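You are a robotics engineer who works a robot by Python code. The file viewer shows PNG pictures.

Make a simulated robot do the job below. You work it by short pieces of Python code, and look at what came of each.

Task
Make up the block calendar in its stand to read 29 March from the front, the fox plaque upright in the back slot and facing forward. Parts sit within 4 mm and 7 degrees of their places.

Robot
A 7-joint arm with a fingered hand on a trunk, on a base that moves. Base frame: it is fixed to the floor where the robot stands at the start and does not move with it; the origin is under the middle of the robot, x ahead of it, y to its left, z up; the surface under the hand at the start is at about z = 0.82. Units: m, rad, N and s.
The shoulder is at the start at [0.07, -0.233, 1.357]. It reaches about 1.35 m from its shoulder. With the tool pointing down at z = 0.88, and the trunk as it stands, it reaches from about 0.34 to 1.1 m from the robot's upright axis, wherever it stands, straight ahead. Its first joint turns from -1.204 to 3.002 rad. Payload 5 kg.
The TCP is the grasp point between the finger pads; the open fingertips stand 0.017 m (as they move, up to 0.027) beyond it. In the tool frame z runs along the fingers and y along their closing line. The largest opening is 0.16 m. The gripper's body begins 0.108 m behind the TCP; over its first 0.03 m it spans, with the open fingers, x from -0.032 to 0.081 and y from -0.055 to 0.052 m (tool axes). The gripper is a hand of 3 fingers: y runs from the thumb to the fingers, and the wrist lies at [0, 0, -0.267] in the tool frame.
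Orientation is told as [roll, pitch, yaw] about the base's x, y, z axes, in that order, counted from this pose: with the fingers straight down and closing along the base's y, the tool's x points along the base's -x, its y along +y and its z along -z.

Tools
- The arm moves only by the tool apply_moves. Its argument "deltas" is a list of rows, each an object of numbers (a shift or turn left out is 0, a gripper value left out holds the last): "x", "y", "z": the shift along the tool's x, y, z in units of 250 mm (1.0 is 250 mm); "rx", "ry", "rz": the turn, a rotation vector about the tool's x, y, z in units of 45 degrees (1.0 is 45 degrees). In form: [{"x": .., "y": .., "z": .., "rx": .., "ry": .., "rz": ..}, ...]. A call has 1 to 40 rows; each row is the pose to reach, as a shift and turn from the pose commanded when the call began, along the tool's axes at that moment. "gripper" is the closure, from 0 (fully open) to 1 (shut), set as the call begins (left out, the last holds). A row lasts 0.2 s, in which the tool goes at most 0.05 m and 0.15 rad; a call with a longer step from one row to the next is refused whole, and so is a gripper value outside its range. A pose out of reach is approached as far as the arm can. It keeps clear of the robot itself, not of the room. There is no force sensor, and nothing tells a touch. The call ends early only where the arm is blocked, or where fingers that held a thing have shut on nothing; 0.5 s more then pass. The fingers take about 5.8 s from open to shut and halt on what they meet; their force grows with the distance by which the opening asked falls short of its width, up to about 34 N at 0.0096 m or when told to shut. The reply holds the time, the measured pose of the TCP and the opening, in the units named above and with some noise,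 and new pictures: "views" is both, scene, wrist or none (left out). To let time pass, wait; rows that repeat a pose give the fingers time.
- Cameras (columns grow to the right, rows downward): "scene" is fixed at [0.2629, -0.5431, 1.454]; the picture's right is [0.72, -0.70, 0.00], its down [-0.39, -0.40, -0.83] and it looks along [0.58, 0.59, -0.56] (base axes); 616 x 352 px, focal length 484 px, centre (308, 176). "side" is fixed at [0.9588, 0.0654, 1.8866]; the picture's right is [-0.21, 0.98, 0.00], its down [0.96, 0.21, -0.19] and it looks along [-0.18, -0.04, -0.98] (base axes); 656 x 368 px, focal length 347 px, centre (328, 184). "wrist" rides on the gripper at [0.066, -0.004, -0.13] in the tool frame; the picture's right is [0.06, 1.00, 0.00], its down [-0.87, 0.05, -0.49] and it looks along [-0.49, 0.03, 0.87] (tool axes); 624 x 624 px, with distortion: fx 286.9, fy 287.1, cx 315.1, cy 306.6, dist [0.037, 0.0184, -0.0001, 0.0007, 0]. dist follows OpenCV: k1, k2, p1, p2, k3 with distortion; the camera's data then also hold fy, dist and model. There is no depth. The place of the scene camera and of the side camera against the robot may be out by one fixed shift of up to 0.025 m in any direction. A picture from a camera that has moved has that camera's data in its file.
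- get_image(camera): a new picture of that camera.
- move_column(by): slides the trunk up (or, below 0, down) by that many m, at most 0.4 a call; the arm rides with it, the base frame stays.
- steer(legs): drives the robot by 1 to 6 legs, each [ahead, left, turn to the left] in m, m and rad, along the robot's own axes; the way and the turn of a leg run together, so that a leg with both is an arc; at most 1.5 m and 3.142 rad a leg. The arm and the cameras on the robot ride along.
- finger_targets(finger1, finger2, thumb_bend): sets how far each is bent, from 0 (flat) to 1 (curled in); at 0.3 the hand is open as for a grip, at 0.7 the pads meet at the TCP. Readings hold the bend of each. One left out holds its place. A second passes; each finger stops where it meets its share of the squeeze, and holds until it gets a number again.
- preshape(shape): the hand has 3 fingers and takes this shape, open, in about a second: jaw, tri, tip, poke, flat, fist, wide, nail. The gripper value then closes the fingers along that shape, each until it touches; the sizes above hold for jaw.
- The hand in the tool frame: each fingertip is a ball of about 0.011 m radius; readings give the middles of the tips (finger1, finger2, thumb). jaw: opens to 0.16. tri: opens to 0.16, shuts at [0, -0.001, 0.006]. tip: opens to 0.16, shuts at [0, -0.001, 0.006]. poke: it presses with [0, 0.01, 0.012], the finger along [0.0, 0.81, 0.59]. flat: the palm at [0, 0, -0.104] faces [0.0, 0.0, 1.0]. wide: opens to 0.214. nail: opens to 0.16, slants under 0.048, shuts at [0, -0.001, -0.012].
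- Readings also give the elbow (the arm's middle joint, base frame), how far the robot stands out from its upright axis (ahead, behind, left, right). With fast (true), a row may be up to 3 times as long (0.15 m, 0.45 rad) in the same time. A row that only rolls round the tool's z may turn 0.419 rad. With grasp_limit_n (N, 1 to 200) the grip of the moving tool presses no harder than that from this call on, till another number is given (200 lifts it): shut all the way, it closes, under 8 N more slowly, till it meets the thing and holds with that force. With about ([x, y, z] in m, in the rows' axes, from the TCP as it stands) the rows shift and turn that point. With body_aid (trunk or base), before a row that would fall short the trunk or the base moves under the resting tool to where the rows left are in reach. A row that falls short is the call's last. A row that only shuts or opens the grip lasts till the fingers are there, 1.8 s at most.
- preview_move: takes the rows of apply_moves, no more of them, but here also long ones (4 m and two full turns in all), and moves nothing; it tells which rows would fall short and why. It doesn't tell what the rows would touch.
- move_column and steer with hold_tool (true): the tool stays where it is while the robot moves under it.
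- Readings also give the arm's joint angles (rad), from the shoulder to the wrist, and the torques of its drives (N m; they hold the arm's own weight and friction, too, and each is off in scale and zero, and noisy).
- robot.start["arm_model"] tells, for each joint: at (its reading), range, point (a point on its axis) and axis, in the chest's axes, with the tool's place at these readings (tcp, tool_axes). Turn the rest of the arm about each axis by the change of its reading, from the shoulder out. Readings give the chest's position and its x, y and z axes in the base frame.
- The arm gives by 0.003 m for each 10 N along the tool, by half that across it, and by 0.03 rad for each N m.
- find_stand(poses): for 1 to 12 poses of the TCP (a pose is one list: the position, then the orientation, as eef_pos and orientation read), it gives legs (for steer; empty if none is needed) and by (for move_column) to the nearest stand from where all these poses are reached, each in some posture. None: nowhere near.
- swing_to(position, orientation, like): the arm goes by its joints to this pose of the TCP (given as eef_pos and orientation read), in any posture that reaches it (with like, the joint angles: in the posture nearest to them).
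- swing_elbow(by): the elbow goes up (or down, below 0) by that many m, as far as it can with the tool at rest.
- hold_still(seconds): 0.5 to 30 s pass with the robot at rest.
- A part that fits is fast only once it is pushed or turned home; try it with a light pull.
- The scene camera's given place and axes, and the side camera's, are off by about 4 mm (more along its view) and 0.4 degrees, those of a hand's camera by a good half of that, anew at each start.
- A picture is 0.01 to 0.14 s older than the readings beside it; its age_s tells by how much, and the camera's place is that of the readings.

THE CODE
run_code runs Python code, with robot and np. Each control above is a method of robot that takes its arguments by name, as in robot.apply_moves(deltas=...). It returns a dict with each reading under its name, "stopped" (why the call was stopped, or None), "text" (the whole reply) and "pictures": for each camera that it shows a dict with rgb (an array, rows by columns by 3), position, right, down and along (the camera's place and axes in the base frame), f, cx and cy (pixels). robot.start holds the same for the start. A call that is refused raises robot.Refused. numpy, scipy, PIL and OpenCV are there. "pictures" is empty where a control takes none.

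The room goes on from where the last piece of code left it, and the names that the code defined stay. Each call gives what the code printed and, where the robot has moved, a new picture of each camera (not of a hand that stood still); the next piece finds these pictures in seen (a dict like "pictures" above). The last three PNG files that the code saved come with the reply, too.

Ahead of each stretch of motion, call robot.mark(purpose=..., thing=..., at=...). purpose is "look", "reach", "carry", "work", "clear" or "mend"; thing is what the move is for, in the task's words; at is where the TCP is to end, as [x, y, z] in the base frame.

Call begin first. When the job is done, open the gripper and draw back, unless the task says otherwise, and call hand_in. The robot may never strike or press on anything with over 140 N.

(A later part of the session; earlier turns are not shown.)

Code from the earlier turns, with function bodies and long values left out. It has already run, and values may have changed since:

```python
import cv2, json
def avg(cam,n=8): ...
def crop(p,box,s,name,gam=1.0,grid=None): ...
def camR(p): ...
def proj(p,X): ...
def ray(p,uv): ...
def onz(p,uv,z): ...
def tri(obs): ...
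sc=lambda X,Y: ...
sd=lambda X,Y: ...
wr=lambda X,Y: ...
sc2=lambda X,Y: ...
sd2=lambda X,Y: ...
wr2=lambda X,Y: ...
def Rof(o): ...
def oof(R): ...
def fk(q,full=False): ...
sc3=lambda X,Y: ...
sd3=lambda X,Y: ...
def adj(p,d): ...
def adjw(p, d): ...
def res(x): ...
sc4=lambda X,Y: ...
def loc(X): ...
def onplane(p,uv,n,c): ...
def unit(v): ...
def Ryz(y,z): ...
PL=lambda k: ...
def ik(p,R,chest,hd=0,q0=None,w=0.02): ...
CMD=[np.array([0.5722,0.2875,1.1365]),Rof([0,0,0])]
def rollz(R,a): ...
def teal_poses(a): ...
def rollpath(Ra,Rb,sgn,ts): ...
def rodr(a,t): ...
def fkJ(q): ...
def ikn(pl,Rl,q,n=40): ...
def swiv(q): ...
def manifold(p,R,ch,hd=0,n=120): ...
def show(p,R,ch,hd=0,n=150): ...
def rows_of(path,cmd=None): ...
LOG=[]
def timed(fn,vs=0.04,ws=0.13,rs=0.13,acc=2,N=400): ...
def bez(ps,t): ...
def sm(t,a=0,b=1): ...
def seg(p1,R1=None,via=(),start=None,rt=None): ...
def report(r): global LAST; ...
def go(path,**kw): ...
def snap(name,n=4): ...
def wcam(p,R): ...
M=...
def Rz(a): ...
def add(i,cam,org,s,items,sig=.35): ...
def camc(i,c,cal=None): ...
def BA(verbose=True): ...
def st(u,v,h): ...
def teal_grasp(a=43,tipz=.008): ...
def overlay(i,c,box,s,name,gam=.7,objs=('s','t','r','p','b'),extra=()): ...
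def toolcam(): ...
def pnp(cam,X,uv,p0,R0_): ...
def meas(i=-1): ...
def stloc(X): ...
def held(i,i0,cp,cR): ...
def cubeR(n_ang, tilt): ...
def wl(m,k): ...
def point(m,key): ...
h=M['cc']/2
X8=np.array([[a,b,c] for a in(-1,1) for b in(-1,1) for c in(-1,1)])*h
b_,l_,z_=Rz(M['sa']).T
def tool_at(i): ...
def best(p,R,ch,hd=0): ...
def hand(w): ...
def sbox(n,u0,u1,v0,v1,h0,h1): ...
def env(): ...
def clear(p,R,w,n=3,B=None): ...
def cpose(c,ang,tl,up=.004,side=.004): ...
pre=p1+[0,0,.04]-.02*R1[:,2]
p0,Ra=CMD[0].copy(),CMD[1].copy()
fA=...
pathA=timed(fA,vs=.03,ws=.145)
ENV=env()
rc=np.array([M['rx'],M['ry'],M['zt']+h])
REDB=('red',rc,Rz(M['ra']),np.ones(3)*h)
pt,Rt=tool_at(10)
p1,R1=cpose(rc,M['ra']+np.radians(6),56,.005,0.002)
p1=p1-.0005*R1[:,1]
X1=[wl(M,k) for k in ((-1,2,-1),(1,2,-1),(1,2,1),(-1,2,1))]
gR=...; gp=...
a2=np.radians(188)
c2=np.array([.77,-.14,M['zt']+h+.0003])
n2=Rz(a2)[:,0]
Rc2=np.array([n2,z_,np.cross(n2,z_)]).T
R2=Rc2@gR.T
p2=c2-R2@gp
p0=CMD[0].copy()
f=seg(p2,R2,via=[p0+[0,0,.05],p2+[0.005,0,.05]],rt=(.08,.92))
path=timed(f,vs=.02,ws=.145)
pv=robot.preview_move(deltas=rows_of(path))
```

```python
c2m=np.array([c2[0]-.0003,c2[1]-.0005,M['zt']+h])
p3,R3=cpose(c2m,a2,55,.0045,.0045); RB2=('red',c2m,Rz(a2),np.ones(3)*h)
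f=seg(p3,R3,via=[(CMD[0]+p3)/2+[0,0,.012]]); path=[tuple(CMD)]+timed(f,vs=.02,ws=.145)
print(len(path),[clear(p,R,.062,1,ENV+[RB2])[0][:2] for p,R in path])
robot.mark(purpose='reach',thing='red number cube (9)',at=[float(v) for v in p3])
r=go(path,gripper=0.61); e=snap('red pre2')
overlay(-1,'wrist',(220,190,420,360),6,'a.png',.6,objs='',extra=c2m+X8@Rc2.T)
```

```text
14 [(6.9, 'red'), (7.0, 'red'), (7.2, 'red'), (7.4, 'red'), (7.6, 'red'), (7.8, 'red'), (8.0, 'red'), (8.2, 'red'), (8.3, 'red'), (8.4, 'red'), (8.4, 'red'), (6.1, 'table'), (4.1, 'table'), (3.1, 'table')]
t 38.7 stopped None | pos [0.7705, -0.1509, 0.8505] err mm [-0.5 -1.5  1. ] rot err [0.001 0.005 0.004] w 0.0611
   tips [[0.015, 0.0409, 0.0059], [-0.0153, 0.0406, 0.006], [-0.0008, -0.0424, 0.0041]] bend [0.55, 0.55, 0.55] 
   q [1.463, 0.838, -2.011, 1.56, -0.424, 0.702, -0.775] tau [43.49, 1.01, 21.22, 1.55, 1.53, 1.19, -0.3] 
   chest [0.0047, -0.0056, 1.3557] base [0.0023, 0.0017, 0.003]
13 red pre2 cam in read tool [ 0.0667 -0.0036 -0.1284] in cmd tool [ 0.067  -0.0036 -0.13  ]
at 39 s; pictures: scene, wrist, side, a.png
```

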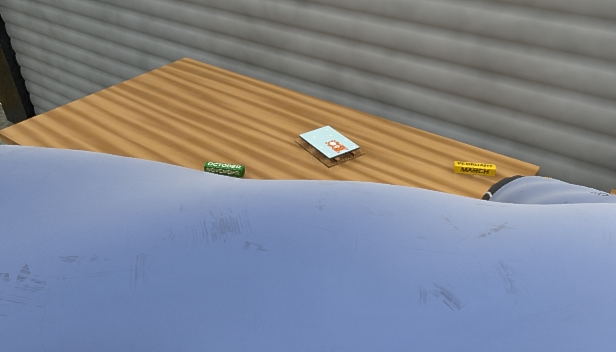

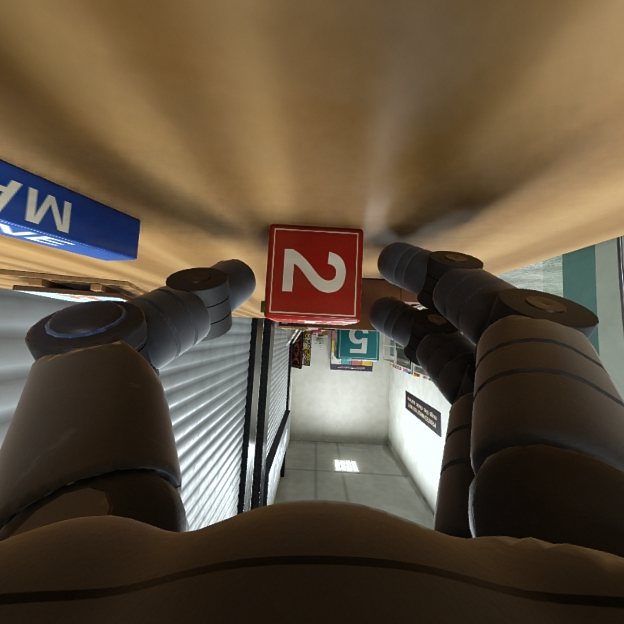

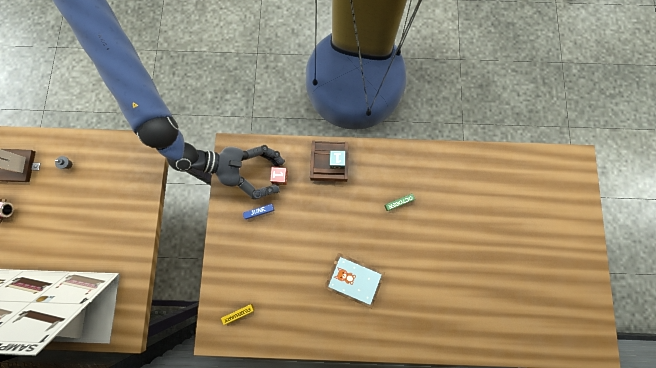

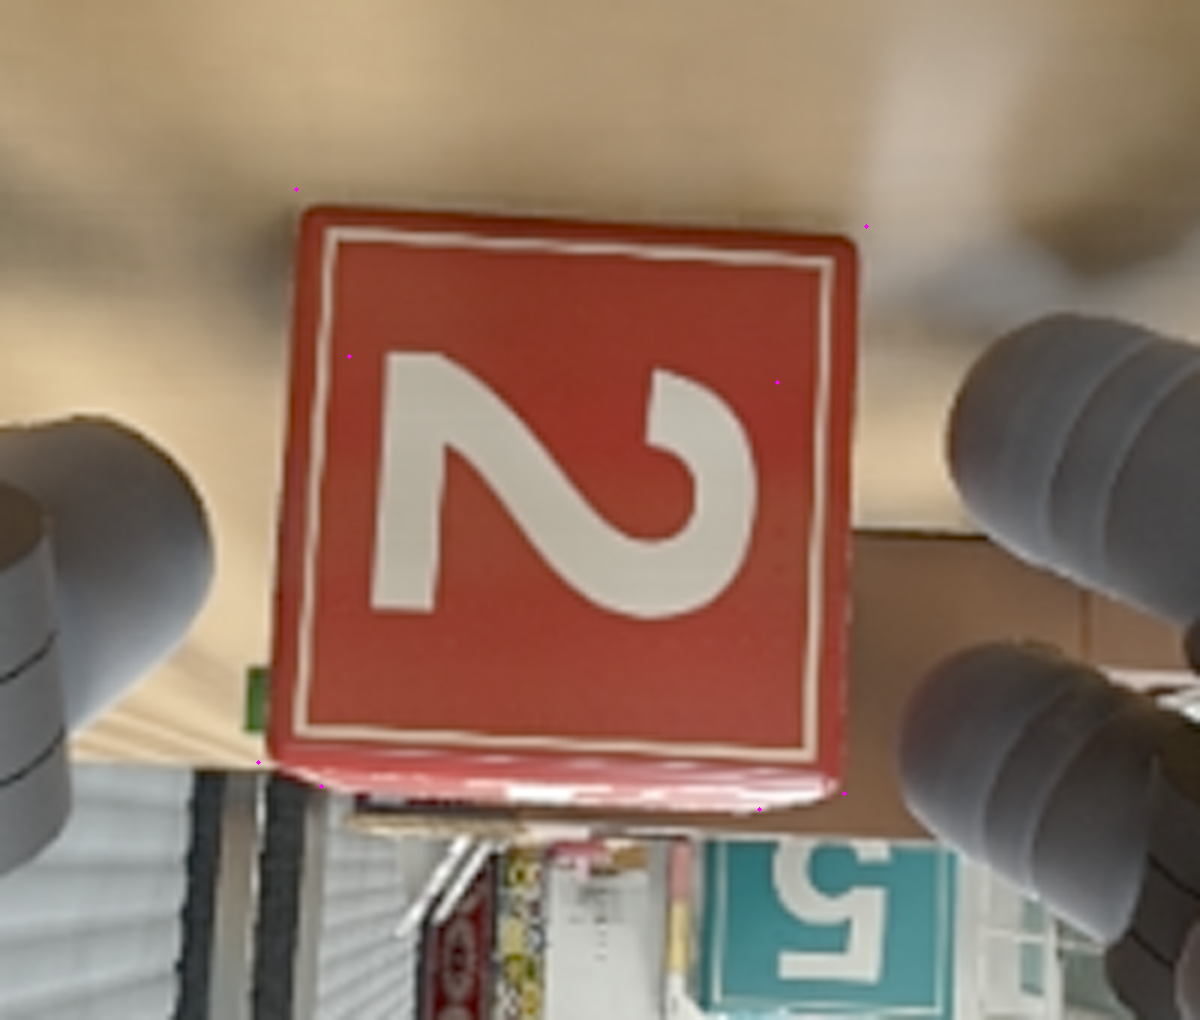

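```python
r=go([tuple(CMD)],gripper=1.0,grasp_limit_n=14); e=snap('red grasp2')
X2=[wl(M,k) for k in ((-1,-1,-2),(1,-1,-2),(1,1,-2),(-1,1,-2))]
from scipy.ndimage import map_coordinates
def whitequad(img,q,rng_=3.0,it=2):
    g=np.asarray(img,float).min(2); q=np.array(q,float)
    for _ in range(it):
        L=[]
        for i in range(4):
            a,b=q[i],q[(i+1)%4]; d=unit(b-a); n=np.array([-d[1],d[0]]); P=[]
            for t in np.linspace(.08,.92,30):
                s=np.arange(-rng_,rng_+.01,.1); X=a+(b-a)*t+s[:,None]*n
                v=map_coordinates(g,[X[:,1]-.5,X[:,0]-.5],order=3); w=np.clip(v-(v.max()*.6+v.min()*.4),0,None)*(np.abs(s-s[v.argmax()])<1.6); P.append((X*w[:,None]).sum(0)/w.sum())
            vx,vy,x0,y0=cv2.fitLine(np.array(P,np.float32),cv2.DIST_HUBER,0,.01,.01).ravel(); L.append(np.cross([x0,y0,1],[x0+vx,y0+vy,1]))
        q=np.array([np.cross(L[i-1],L[i]) for i in range(4)]); q=q[:,:2]/q[:,2:]; rng_=2
    return q
q0=np.array([(330,233),(827,262),(809,755),(301,729)])/6+[220,190]
print(whitequad(LOG[13]['wrist']['rgb'],q0)-q0)
q1=whitequad(e['wrist']['rgb'],q0+[3,0],4); print(q1-q0)
gp,gR=pnp(toolcam(),X2,q1,R3.T@(c2m-p3),R3.T@Rc2); print(gp)
b_,l_,z_=Rz(M['sa']).T
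Rc4=np.array([-b_,l_,-z_]).T; fc=st(.0697,-.0228,M['hF']+h)
R4=Rc4@gR.T; p4=fc-R4@gp; print(clear(p4,R4,.043,4),clear(p4,R4,.058,4))
ph=p4+[0,0,.023]-.007*l_; p0=CMD[0].copy()
f=seg(ph,R4,via=[p0+[0,0,.07],ph-.05*l_+[0,0,.03]],rt=(.08,.85)); path=timed(f,vs=.02,ws=.145)
def objclear(c,Rc,hs):
    g=np.linspace(-1,1,7); X=c+(np.array([[a,b,d] for a in g for b in g for d in g if max(abs(a),abs(b),abs(d))==1])*hs)@Rc.T; out=[]
    for nm,cb,Rb,hb in ENV:
        q=np.abs((X-cb)@Rb)-hb; out.append((round(float((np.linalg.norm(np.maximum(q,0),axis=1)+np.minimum(q.max(1),0)).min())*1000,1),nm))
    return min(out)
for p,R in path: print(objclear(p+R@gp,R@gR,np.ones(3)*h),clear(p,R,.043,1))
overlay(-1,'wrist',(220,190,420,360),6,'a.png',.6,objs='')
```

```text
t 40.3 stopped None | pos [0.7702, -0.1515, 0.8485] err mm [-0.8 -2.1 -1. ] rot err [0.003 0.006 0.003] w 0.0409
   tips [[0.0149, 0.0311, 0.0064], [-0.0151, 0.0303, 0.0062], [0.0005, -0.0312, 0.0052]] bend [0.6, 0.6, 0.6] 
   q [1.463, 0.838, -2.011, 1.56, -0.424, 0.7, -0.775] tau [44.62, 1.12, 21.8, 2.07, 1.68, 1.22, -0.26] 
   chest [0.0048, -0.0055, 1.3556] base [0.0023, 0.0017, 0.003]
14 red grasp2 cam in read tool [ 0.065 -0.004 -0.129] in cmd tool [ 0.0675 -0.0035 -0.1298]
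[[ 0.1578 -0.0287]
 [ 0.0743 -0.0241]
 [-0.0264  0.2897]
 [-0.1826  0.2062]]
[[2.8583 1.624 ]
 [2.9279 1.4303]
 [3.3788 1.7629]
 [3.0688 2.3375]]
pnp rms 0.03 d mm [-0.9  0.6 -0.2] deg [ 0.7  0.4 -0.3]
[0.0002 0.0006 0.0116]
[(1.0, 'teal', 'f20'), (3.9, 'lip', 'f20'), (5.9, 'back', 'th0'), (8.1, 'shelf', 'f20')] [(2.7, 'back', 'th0'), (7.4, 'teal', 'f20'), (7.9, 'lip', 'f20'), (9.0, 'rail', 'th0')]
(7.0, 'table') [(9.7, 'table', 'f10')]
(19.8, 'table') [(22.5, 'table', 'f10')]
(33.4, 'table') [(39.9, 'table', 'f10')]
(39.3, 'table') [(50.3, 'table', 'f10')]
(42.8, 'table') [(58.0, 'table', 'f10')]
(45.6, 'table') [(58.5, 'upwall', 'f20')]
(47.1, 'upwall') [(54.2, 'upwall', 'f20')]
(42.8, 'upwall') [(49.9, 'upwall', 'f20')]
(38.6, 'upwall') [(45.7, 'upwall', 'f20')]
(34.3, 'upwall') [(41.5, 'upwall', 'f20')]
(30.2, 'upwall') [(37.4, 'upwall', 'f20')]
(26.3, 'upwall') [(33.5, 'upwall', 'f20')]
(22.5, 'upwall') [(30.1, 'upwall', 'f20')]
(17.8, 'upwall') [(21.2, 'teal', 'f20')]
(12.7, 'upwall') [(10.5, 'teal', 'f20')]
(8.4, 'teal') [(6.0, 'teal', 'f20')]
at 40 s; pictures: scene, wrist, side, a.png
```

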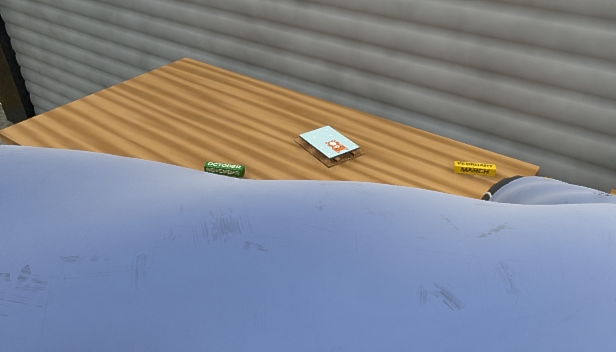

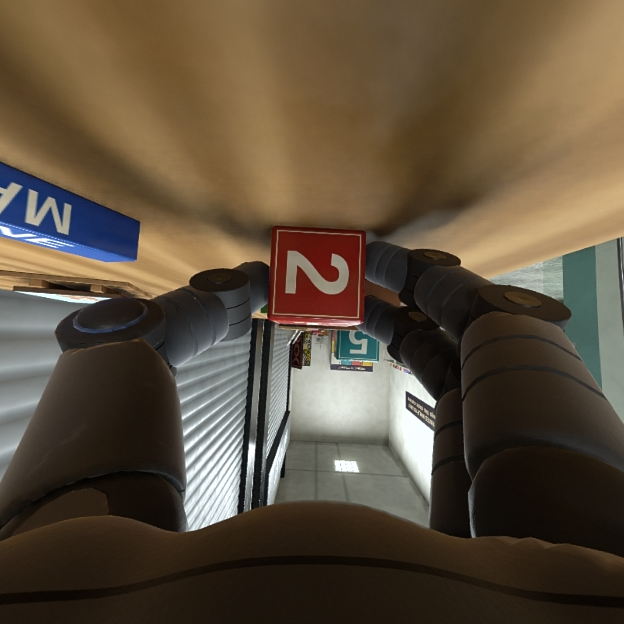

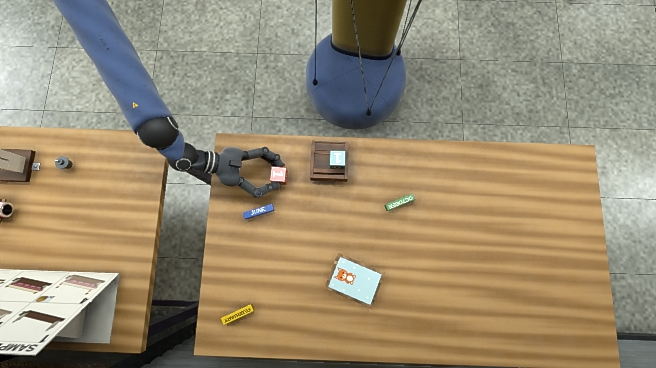

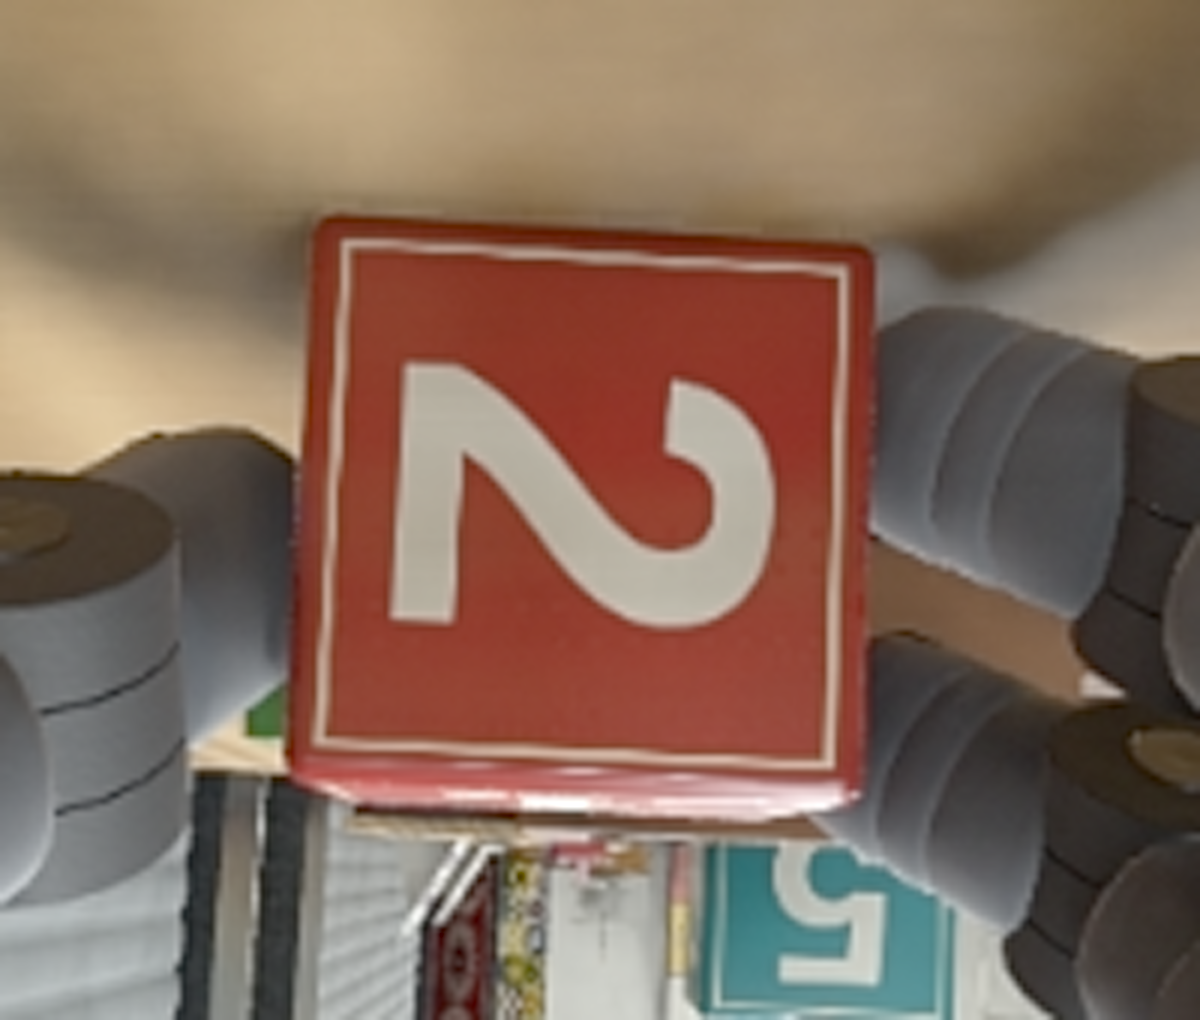

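```python
CMD[0]=CMD[0]+[-.0005,-.0008,0]; p0=CMD[0].copy()
path=timed(seg(ph,R4,via=[p0+[0,0,.06],ph-.05*l_+[0,0,.025]],rt=(.08,.85)),vs=.02,ws=.145,acc=3)
pv=robot.preview_move(deltas=rows_of(path)); print(pv['text'])
if pv['text'].startswith('every'):
    robot.mark(purpose='carry',thing='red number cube (9)',at=[float(v) for v in p4])
    r=go(path); e=snap('red hover')
    overlay(-1,'wrist',(215,205,455,435),5,'a.png',.55,objs='s')
```

```text
every row is in reach
fingertips at the last pose, as now bent (base frame): [[0.673, -0.045, 0.91], [0.669, -0.021, 0.893], [0.732, -0.022, 0.901]]
t 44.1 stopped None | pos [0.7005, -0.0219, 0.9063] err mm [-0.3  1.3  0.3] rot err [ 0.001  0.001 -0.003] w 0.0405
   tips [[0.0149, 0.0311, 0.0064], [-0.0151, 0.0303, 0.0062], [0.0005, -0.0312, 0.0052]] bend [0.6, 0.6, 0.6] 
   q [1.895, -0.155, -2.354, 1.688, -1.335, 0.237, -0.075] tau [47.37, 5.25, 13.24, -3.63, -2.17, -0.01, -0.33] 
   chest [0.0065, -0.0009, 1.3558] base [0.0023, 0.0017, 0.003]
15 red hover cam in read tool [ 0.0662 -0.0041 -0.1288] in cmd tool [ 0.0655 -0.0042 -0.1297]
at 44 s; pictures: scene, wrist, side, a.png
```

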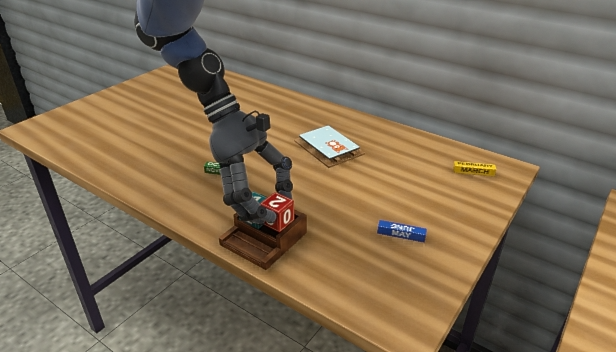

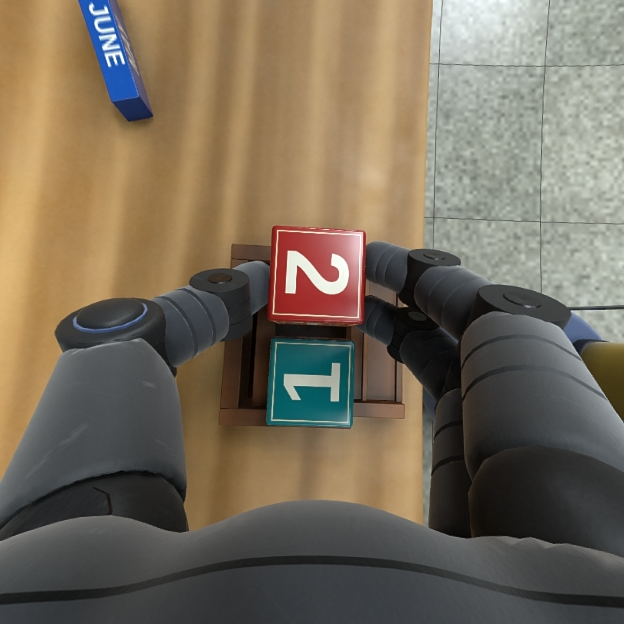

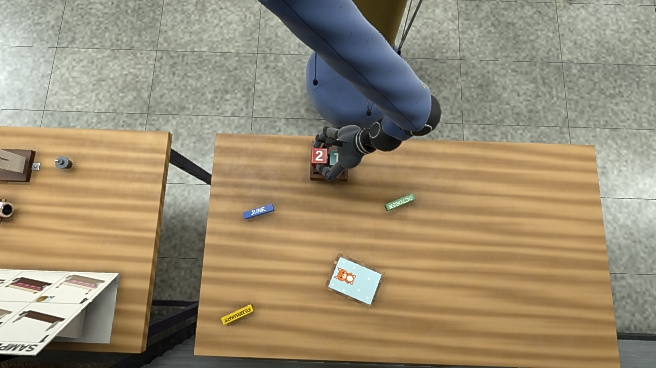

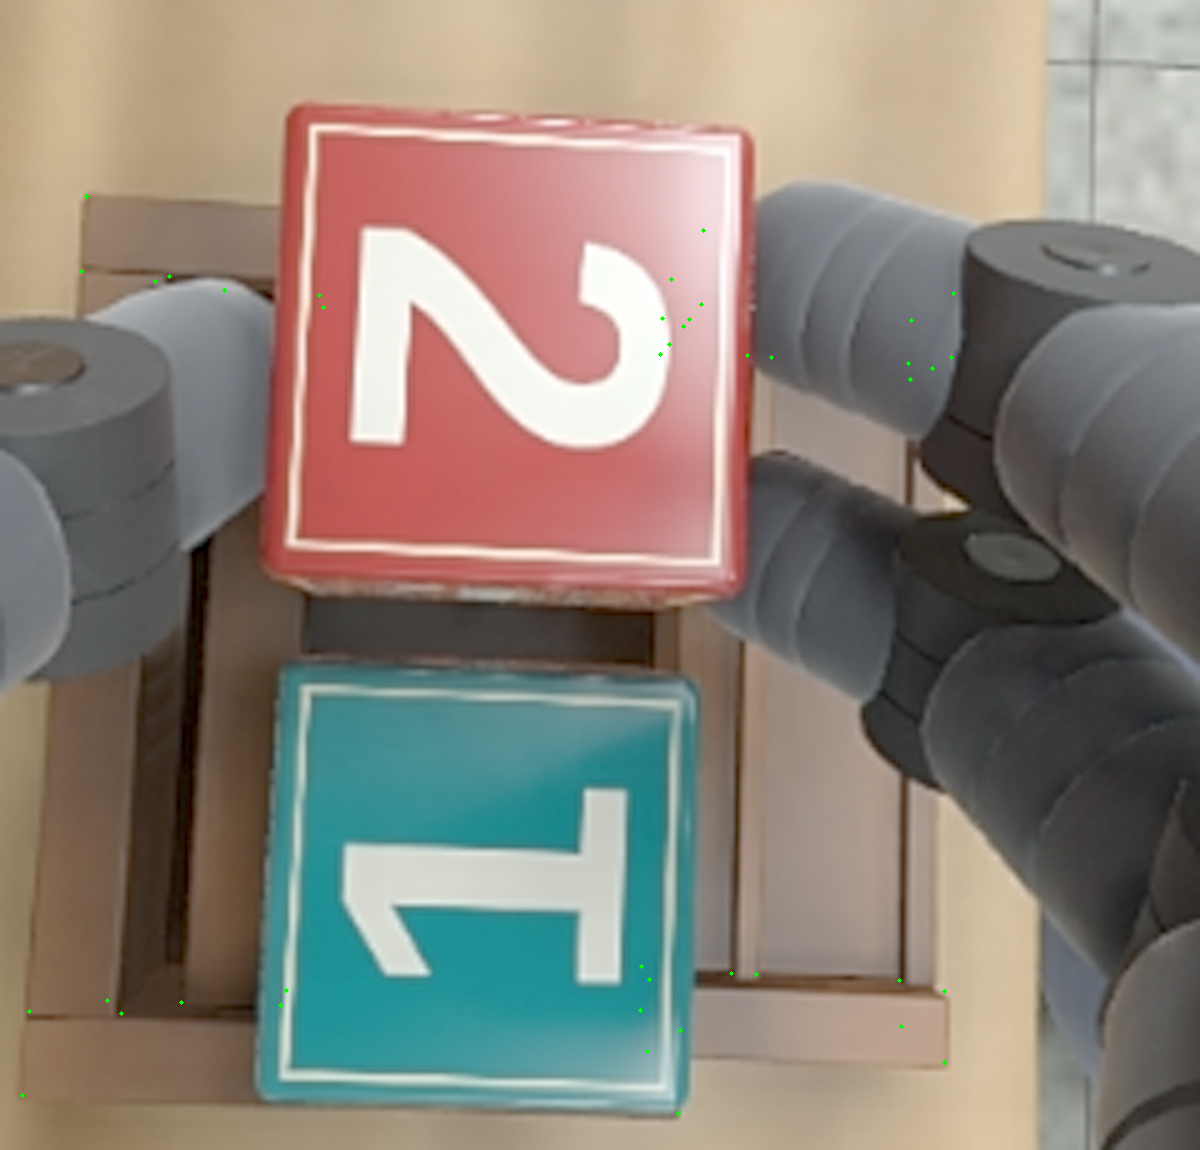

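```python
t0=st(.0694,.0234,0); M.update(tSx=t0[0],tSy=t0[1],tSa=M['sa'])
TK=['wtS 1 1 2','wtS 1 -1 2','wtS -1 -1 2','wtS -1 1 2']
def addteal(i,rng_=3,q=None):
    if q is None: q=proj(camc(i,'wrist'),[point(M,('wtS',)+tuple(float(v) for v in k.split()[1:])) for k in TK])
    q2=whitequad(LOG[i]['wrist']['rgb'],q,rng_); print('teal shift',(q2-q).round(1).tolist()); add(i,'wrist',(0,0),1,dict(zip(TK,q2)),.2)
add(9,'wrist',(240,200),5,{'s uB -wi h2':(975,43),'s uB -wo h2':(1055,47),'s uW -wi h2':(973,134),'s uW wi h2':(193,76),'s uS wo h2':(67,673),'s 0 wo h1':(70,1020),'s 0 wi h1':(151,1023),'s 0 -wi h1':(873,1049),'s 0 -wo h1':(948,1052),'s ul wi hl':(158,976),'s ul -wi hl':(855,1001)},.5)
addteal(9); addteal(15)
add(15,'wrist',(215,205),5,{'s uB -wo h2':(84,194),'s uB -wi h2':(80,269),'s uB wi h2':(26,1015),'s uB wo h2':(19,1100),'s uW wi h2':(118,1018),'s uR1 wi hR':(183,1006),'s 0 wi h1':(947,995),'s 0 wo h1':(948,1067),'s ul wi hl':(904,984),'s ur0 wi hl':(757,977),'s ur1 wi hl':(733,976)},.45)
BA()
def redpose(i):
    q=whitequad(LOG[i]['wrist']['rgb'],q1,3)
    cp,cR=pnp(camc(i,'wrist'),X2,q,st(.0699,-.0228,M['hF']+h),Rc4); print('red in stand',stloc(cp)*1000,' bottom corners:'); print(np.array([stloc(X) for X in cp+X8@cR.T])[1::2]*1000); return cp,cR
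print('teal',stloc(np.array([M['tSx'],M['tSy'],0]))[:2]*1000,np.degrees(M['tSa']-M['sa']))
cp,cR=redpose(15)
cam=camc(15,'wrist')
for n,u_,hh in (('rail front top',(303,625),M['hR']),('lip back',(656,635),M['hL']),('rail back top',(196,750),M['hR']),('wall front',(134,750),M['h2'])):
    print(n,stloc(onz(cam,np.array(u_)/5+[215,205],M['zt']+hh))*1000)
print('slot floor',stloc(onplane(cam,np.array([179,750])/5+[215,205],b_,st(M['uW'],0,0)))*1000)
```

```text
teal shift [[-0.4, -0.4], [-0.5, -0.2], [-0.5, -0.2], [-0.5, -0.4]]
teal shift [[-0.6, 1.9], [-0.5, 1.1], [0.2, 1.3], [0.2, 2.2]]
cost 171.23124503241704 766
zt 819.5(0.7), sx 627.4(0.4), sy -13.2(0.3), sa 10.4(0.1), wo 56.4(0.1), wi 46.4(0.1), h1 18.9(0.2), h2 45.1(0.2), uS 42.8(0.1), uB 123.6(0.3), uW 112.4(0.2), uR0 93.5(0.4), uR1 106.0(0.3), hR 39.1(0.3), hF 31.7(0.2), uL 46.5(0.2), hL 36.1(0.3), ul 4.6(0.1), hl 13.0(0.2), ur0 26.0(0.1), ur1 29.8(0.1), hf 10.4(0.3), c 43.7(0.1), tx 691.5(0.5), ty -193.5(0.5), ta 159.6(0.2), rx 836.2(0.6), ry -65.1(0.4), ra 138.9(0.1), px 1021.4(0.9), py 145.5(0.6), pa -100.2(0.2), pH 130.2(0.5), pW 91.4(0.5), ph 19.7(0.4), bx 1182.9(1.3), by -161.2(0.8), ba 37.2(0.4), bL 92.6(0.6), bw 20.2(0.5), cc 44.8(0.1), cw 39.0(0.1), tSx 691.6(0.4), tSy 22.7(0.3), tSa 10.3(0.1)
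sh [ -0.9 -11.9 -13.4]; scene [ 0.1  0.5  0.6 -4.8 -3.  -2.2]; side [-0.1 -0.7 -0.9 -1.3  1.6  1.5]; wrist [ 0.3  1.2  0.2 -0.7 -1.3 -3.3]; pp [ 0.1 -0.1]; v0 [ 0.7  0.  -0.5 -0.1  0.4  0.4]; v1 [-0.8  0.2  0.3  0.6 -0.6  1.2]; v2 [-0.   0.4 -0.8 -0.2  0.  -0.6]; v4 [ 0.3  0.4  1.1 -0.2  0.  -0.1]; v5 [ 0.1  0.6 -1.  -0.2 -0.4 -0.4]; v6 [-0.2 -0.8 -0.5  0.2  0.  -0.3]; v7 [ 0.1  0.1 -0.4  0.1 -0.1 -0.1]; v8 [ 0.  -0.1 -0.1  0.3 -0.1  0.3]; v10 [ 0.2 -0.4  0.6 -0.8  0.2 -0.4]; v9 [-0.1 -0.1  0.1  0.6  0.3 -0. ]; v15 [-0.2 -0.   1.3 -0.3  0.1 -0.4]; 
  out (1, 'wrist', ('r', -1.0, 1.0, 1.0)) [-0.2  1.2]
  out (10, 'wrist', ('s', 'uB', '-wo', '0')) [ 0.1 -1.6]
teal [69.6182 23.7966] -0.0753633623105196
pnp rms 0.02 d mm [ 1.  -6.1 20.9] deg [0.4 0.1 0. ]
red in stand [ 69.7529 -28.952   74.9911]  bottom corners:
[[ 92.1242 -51.1531  52.4341]
 [ 92.1112  -6.4005  52.7711]
 [ 47.3703 -51.1663  52.4584]
 [ 47.3573  -6.4137  52.7955]]
rail front top [93.2533 -2.3125 39.0802]
lip back [46.2647 -2.9942 36.06  ]
rail back top [106.1145  14.3463  39.0802]
wall front [112.7994  14.0908  45.1311]
slot floor [112.3719  16.5199  15.3906]
at 44 s; pictures: none, as the robot has not moved
```

```python
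d=st(.0698,-.0226,.0635)-cp; p1=CMD[0]+d
path=timed(seg(p1,via=[np.r_[p1[:2],CMD[0][2]-.002],np.r_[p1[:2],CMD[0][2]-.005]]),vs=.005,acc=1); print(len(path))
r=go(path); e=snap('red low')
addteal(16); BA(False); cp,cR=redpose(16)
overlay(-1,'wrist',(205,205,445,445),5,'a.png',.55,objs='s')
```

```text
4
t 45.2 stopped None | pos [0.7001, -0.0171, 0.8947] err mm [ 0.4 -0.1  0.2] rot err [ 0.003  0.003 -0.004] w 0.0405
   tips [[0.0149, 0.0311, 0.0064], [-0.0151, 0.0303, 0.0062], [0.0005, -0.0312, 0.0052]] bend [0.6, 0.6, 0.6] 
   q [1.876, -0.166, -2.358, 1.669, -1.333, 0.232, -0.073] tau [48.09, 4.74, 13.38, -2.94, -2.15, 0.03, -0.3] 
   chest [0.0065, -0.0011, 1.3558] base [0.0023, 0.0017, 0.003]
16 red low cam in read tool [ 0.064  -0.0033 -0.129 ] in cmd tool [ 0.0648 -0.0041 -0.1289]
teal shift [[1.9, 3.2], [2.0, 2.8], [2.3, 2.9], [2.2, 3.2]]
pnp rms 0.02 d mm [ 0.6 -0.6  9.2] deg [ 0.5  0.2 -0. ]
red in stand [ 70.3595 -23.4605  63.3057]  bottom corners:
[[ 92.6865 -45.6462  40.6897]
 [ 92.6984  -0.8941  41.0815]
 [ 47.9327 -45.635   40.7778]
 [ 47.9446  -0.8829  41.1696]]
at 45 s; pictures: scene, wrist, side, a.png
```

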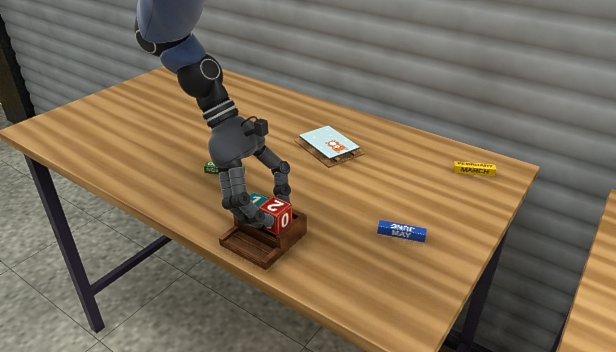

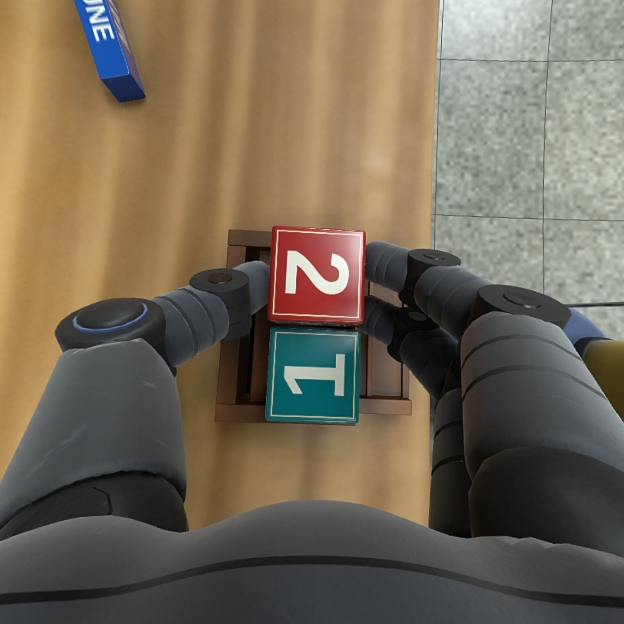

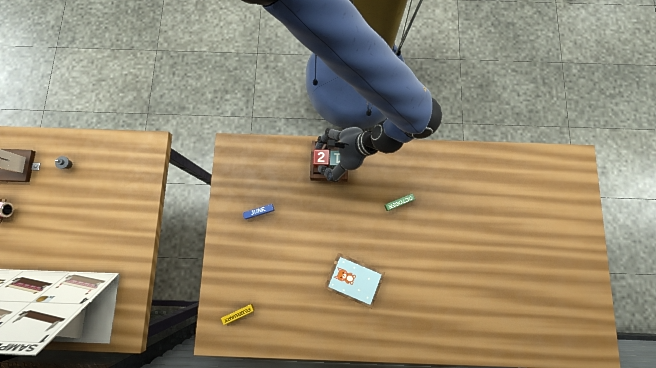

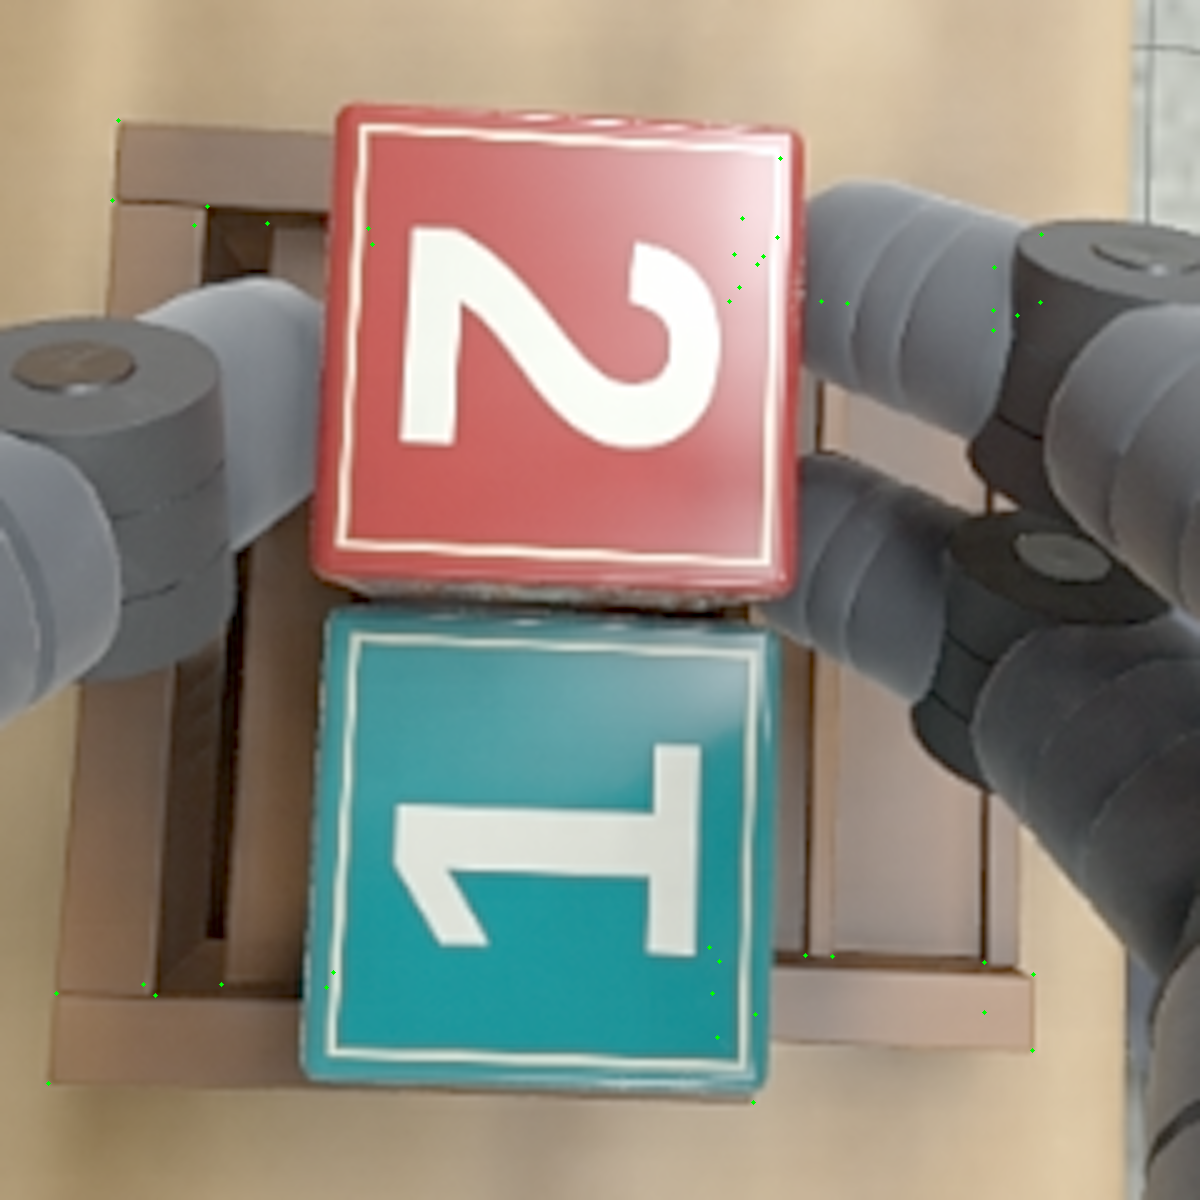

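```python
add(16,'wrist',(205,205),5,{'s uB -wo h2':(120,122),'s uB -wi h2':(114,201),'s uW -wi h2':(208,207),'s uR1 -wi hR':(272,223),'s uB wi h2':(56,991),'s uB wo h2':(49,1081),'s uW wi h2':(155,994),'s uR1 wi hR':(224,983),'s 0 wi h1':(1032,974),'s 0 wo h1':(1032,1049),'s ul wi hl':(986,962)},.45)
BA(False); cp,cR=redpose(16)
d=st(.0696,-.0229,M['hF']+h+.0003)-cp; p1=CMD[0]+d; print(d)
r=go(timed(seg(p1,via=[np.r_[p1[:2],CMD[0][2]-.001]]),vs=.004,acc=1)); e=snap('red seated')
addteal(17,4); BA(False); cp,cR=redpose(17)
if stloc(cp)[2]<.0558:
    robot.mark(purpose='clear',thing='red number cube (9)',at=[float(v) for v in CMD[0]+[0,0,.1]])
    r=go([tuple(CMD)],gripper=0.64); e=snap('red released')
overlay(-1,'wrist',(205,205,445,445),5,'a.png',.55,objs='s')
```

```text
pnp rms 0.02 d mm [ 0.6 -0.5  9.4] deg [0.5 0.2 0. ]
red in stand [ 70.412  -23.4353  63.5327]  bottom corners:
[[ 92.7637 -45.6031  40.9236]
 [ 92.7441  -0.851   41.3199]
 [ 48.0098 -45.6234  40.9935]
 [ 47.9903  -0.8712  41.3898]]
[-0.0009  0.0004 -0.0091]
t 46.4 stopped None | pos [0.6989, -0.0168, 0.8884] err mm [ 0.1 -0.2  3. ] rot err [-0.     0.004 -0.001] w 0.0409
   tips [[0.0153, 0.0304, 0.0059], [-0.0151, 0.0303, 0.0062], [0.0005, -0.0312, 0.0052]] bend [0.6, 0.6, 0.6] 
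   q [1.866, -0.171, -2.361, 1.662, -1.333, 0.227, -0.075] tau [42.59, 3.91, 12.08, -2.28, -0.75, 0.55, -0.26] 
   chest [0.0066, -0.0019, 1.3571] base [0.0023, 0.0017, 0.003]
17 red seated cam in read tool [ 0.0639 -0.0039 -0.1281] in cmd tool [ 0.0658 -0.0046 -0.1304]
teal shift [[0.4, -0.4], [0.3, 0.3], [-0.3, 0.4], [-0.3, -0.4]]
pnp rms 0.01 d mm [-0.3  0.3  4.3] deg [-0.3  1.5 -0. ]
red in stand [ 69.697  -22.4867  58.4118]  bottom corners:
[[ 91.464  -44.8895  35.4663]
 [ 91.4823  -0.1356  35.4333]
 [ 46.7259 -44.8703  36.6522]
 [ 46.7441  -0.1165  36.6192]]
at 46 s; pictures: scene, wrist, side, a.png
```

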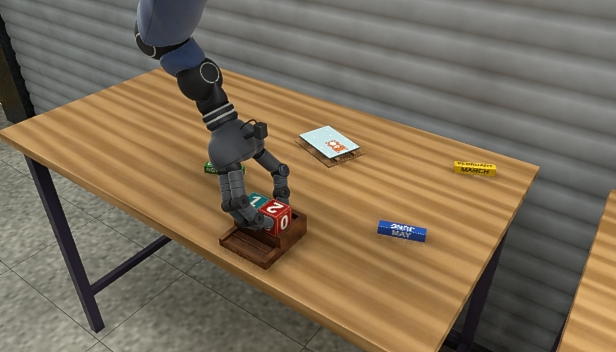

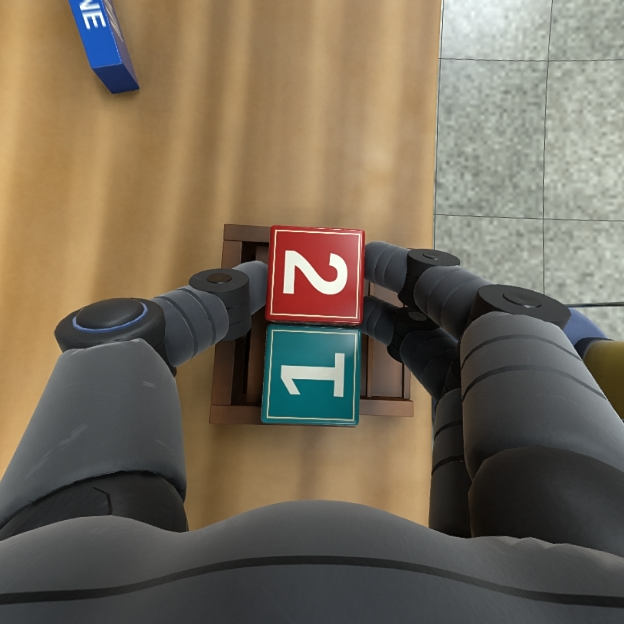

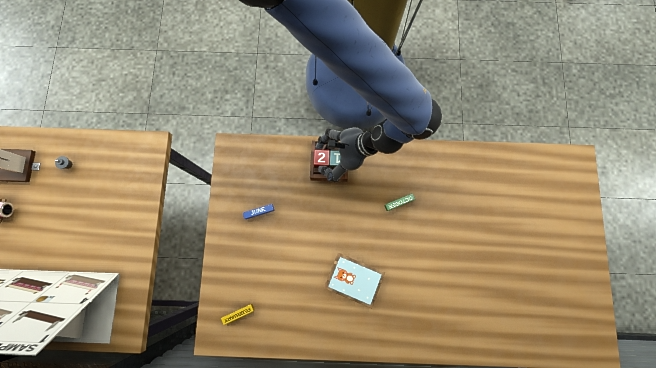

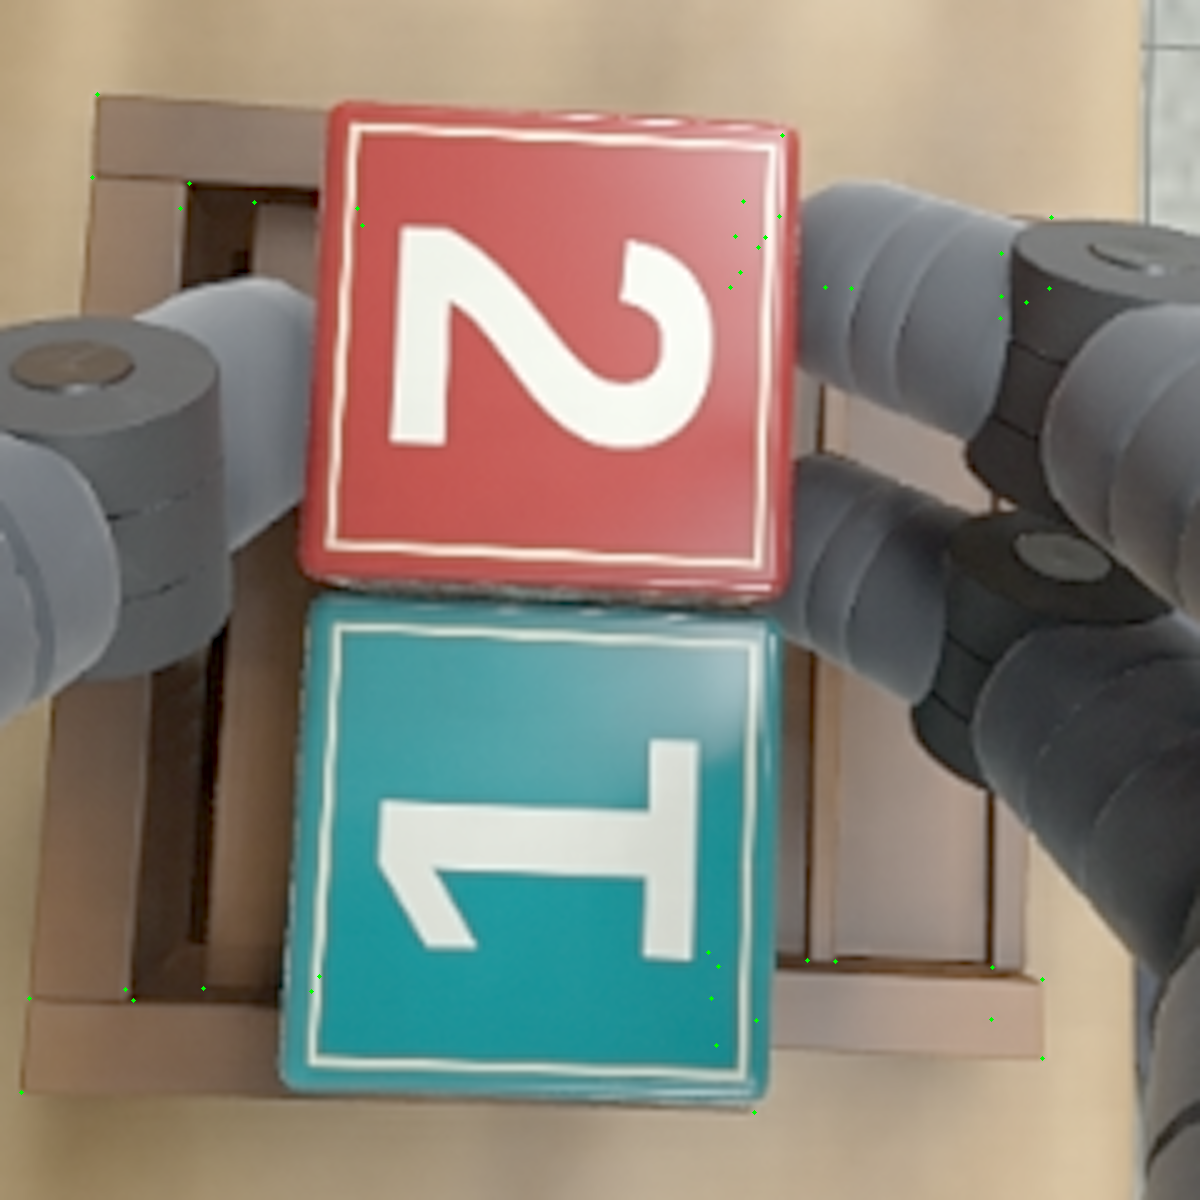

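```python
p0=CMD[0].copy(); R=CMD[1]
robot.mark(purpose='mend',thing='red number cube (9)',at=[float(v) for v in p0+.001*b_])
path=[(p0+.0004*b_+[0,0,.0035],R),(p0+.0013*b_+[0,0,.004],R),(p0+.0013*b_+[0,0,.003],R),(p0+.0012*b_+[0,0,.0013],R),(p0+.001*b_,R)]
r=go(path); e=snap('red seated2')
addteal(18,4); BA(False); cp,cR=redpose(18)
if stloc(cp)[2]<.0562:
    robot.mark(purpose='clear',thing='red number cube (9)',at=[float(v) for v in CMD[0]+[0,0,.1]])
    r=go([tuple(CMD)],gripper=0.635); e=snap('red released')
overlay(-1,'wrist',(205,205,445,445),5,'a.png',.55,objs='s')
```

```text
t 47.6 stopped None | pos [0.7007, -0.0191, 0.8869] err mm [ 0.9 -2.7  1.5] rot err [ 0.002  0.002 -0.001] w 0.0411
   tips [[0.015, 0.0305, 0.006], [-0.0151, 0.0303, 0.0062], [0.0005, -0.0312, 0.0052]] bend [0.6, 0.6, 0.6] 
   q [1.864, -0.168, -2.361, 1.663, -1.332, 0.222, -0.072] tau [47.61, 3.5, 12.83, -3.38, -2.28, 0.15, -0.3] 
   chest [0.0066, -0.0002, 1.3563] base [0.0023, 0.0017, 0.003]
18 red seated2 cam in read tool [ 0.0622 -0.0025 -0.1292] in cmd tool [ 0.0657 -0.0032 -0.1287]
teal shift [[1.8, 1.5], [1.6, 1.5], [1.5, 1.5], [1.6, 1.4]]
pnp rms 0.03 d mm [ 0.2 -0.7  1.5] deg [-0.1  1.  -0. ]
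red in stand [ 69.9582 -23.5146  55.6867]  bottom corners:
[[ 91.9152 -45.8541  32.8609]
 [ 91.939   -1.1003  32.9573]
 [ 47.1687 -45.832   33.6697]
 [ 47.1925  -1.0783  33.7661]]
t 48.8 stopped None | pos [0.701, -0.0191, 0.8868] err mm [ 1.2 -2.7  1.4] rot err [ 0.002  0.002 -0.001] w 0.0572
   tips [[0.0146, 0.0384, 0.007], [-0.0155, 0.0386, 0.0057], [-0.0005, -0.0406, 0.0051]] bend [0.56, 0.56, 0.56] 
   q [1.862, -0.168, -2.363, 1.663, -1.332, 0.222, -0.072] tau [47.39, 3.88, 12.81, -3.35, -1.92, 0.09, -0.33] 
   chest [0.0064, -0.0001, 1.3563] base [0.0023, 0.0017, 0.003]
19 red released cam in read tool [ 0.0622 -0.0025 -0.1292] in cmd tool [ 0.0656 -0.0034 -0.1286]
at 49 s; pictures: scene, wrist, side, a.png
```

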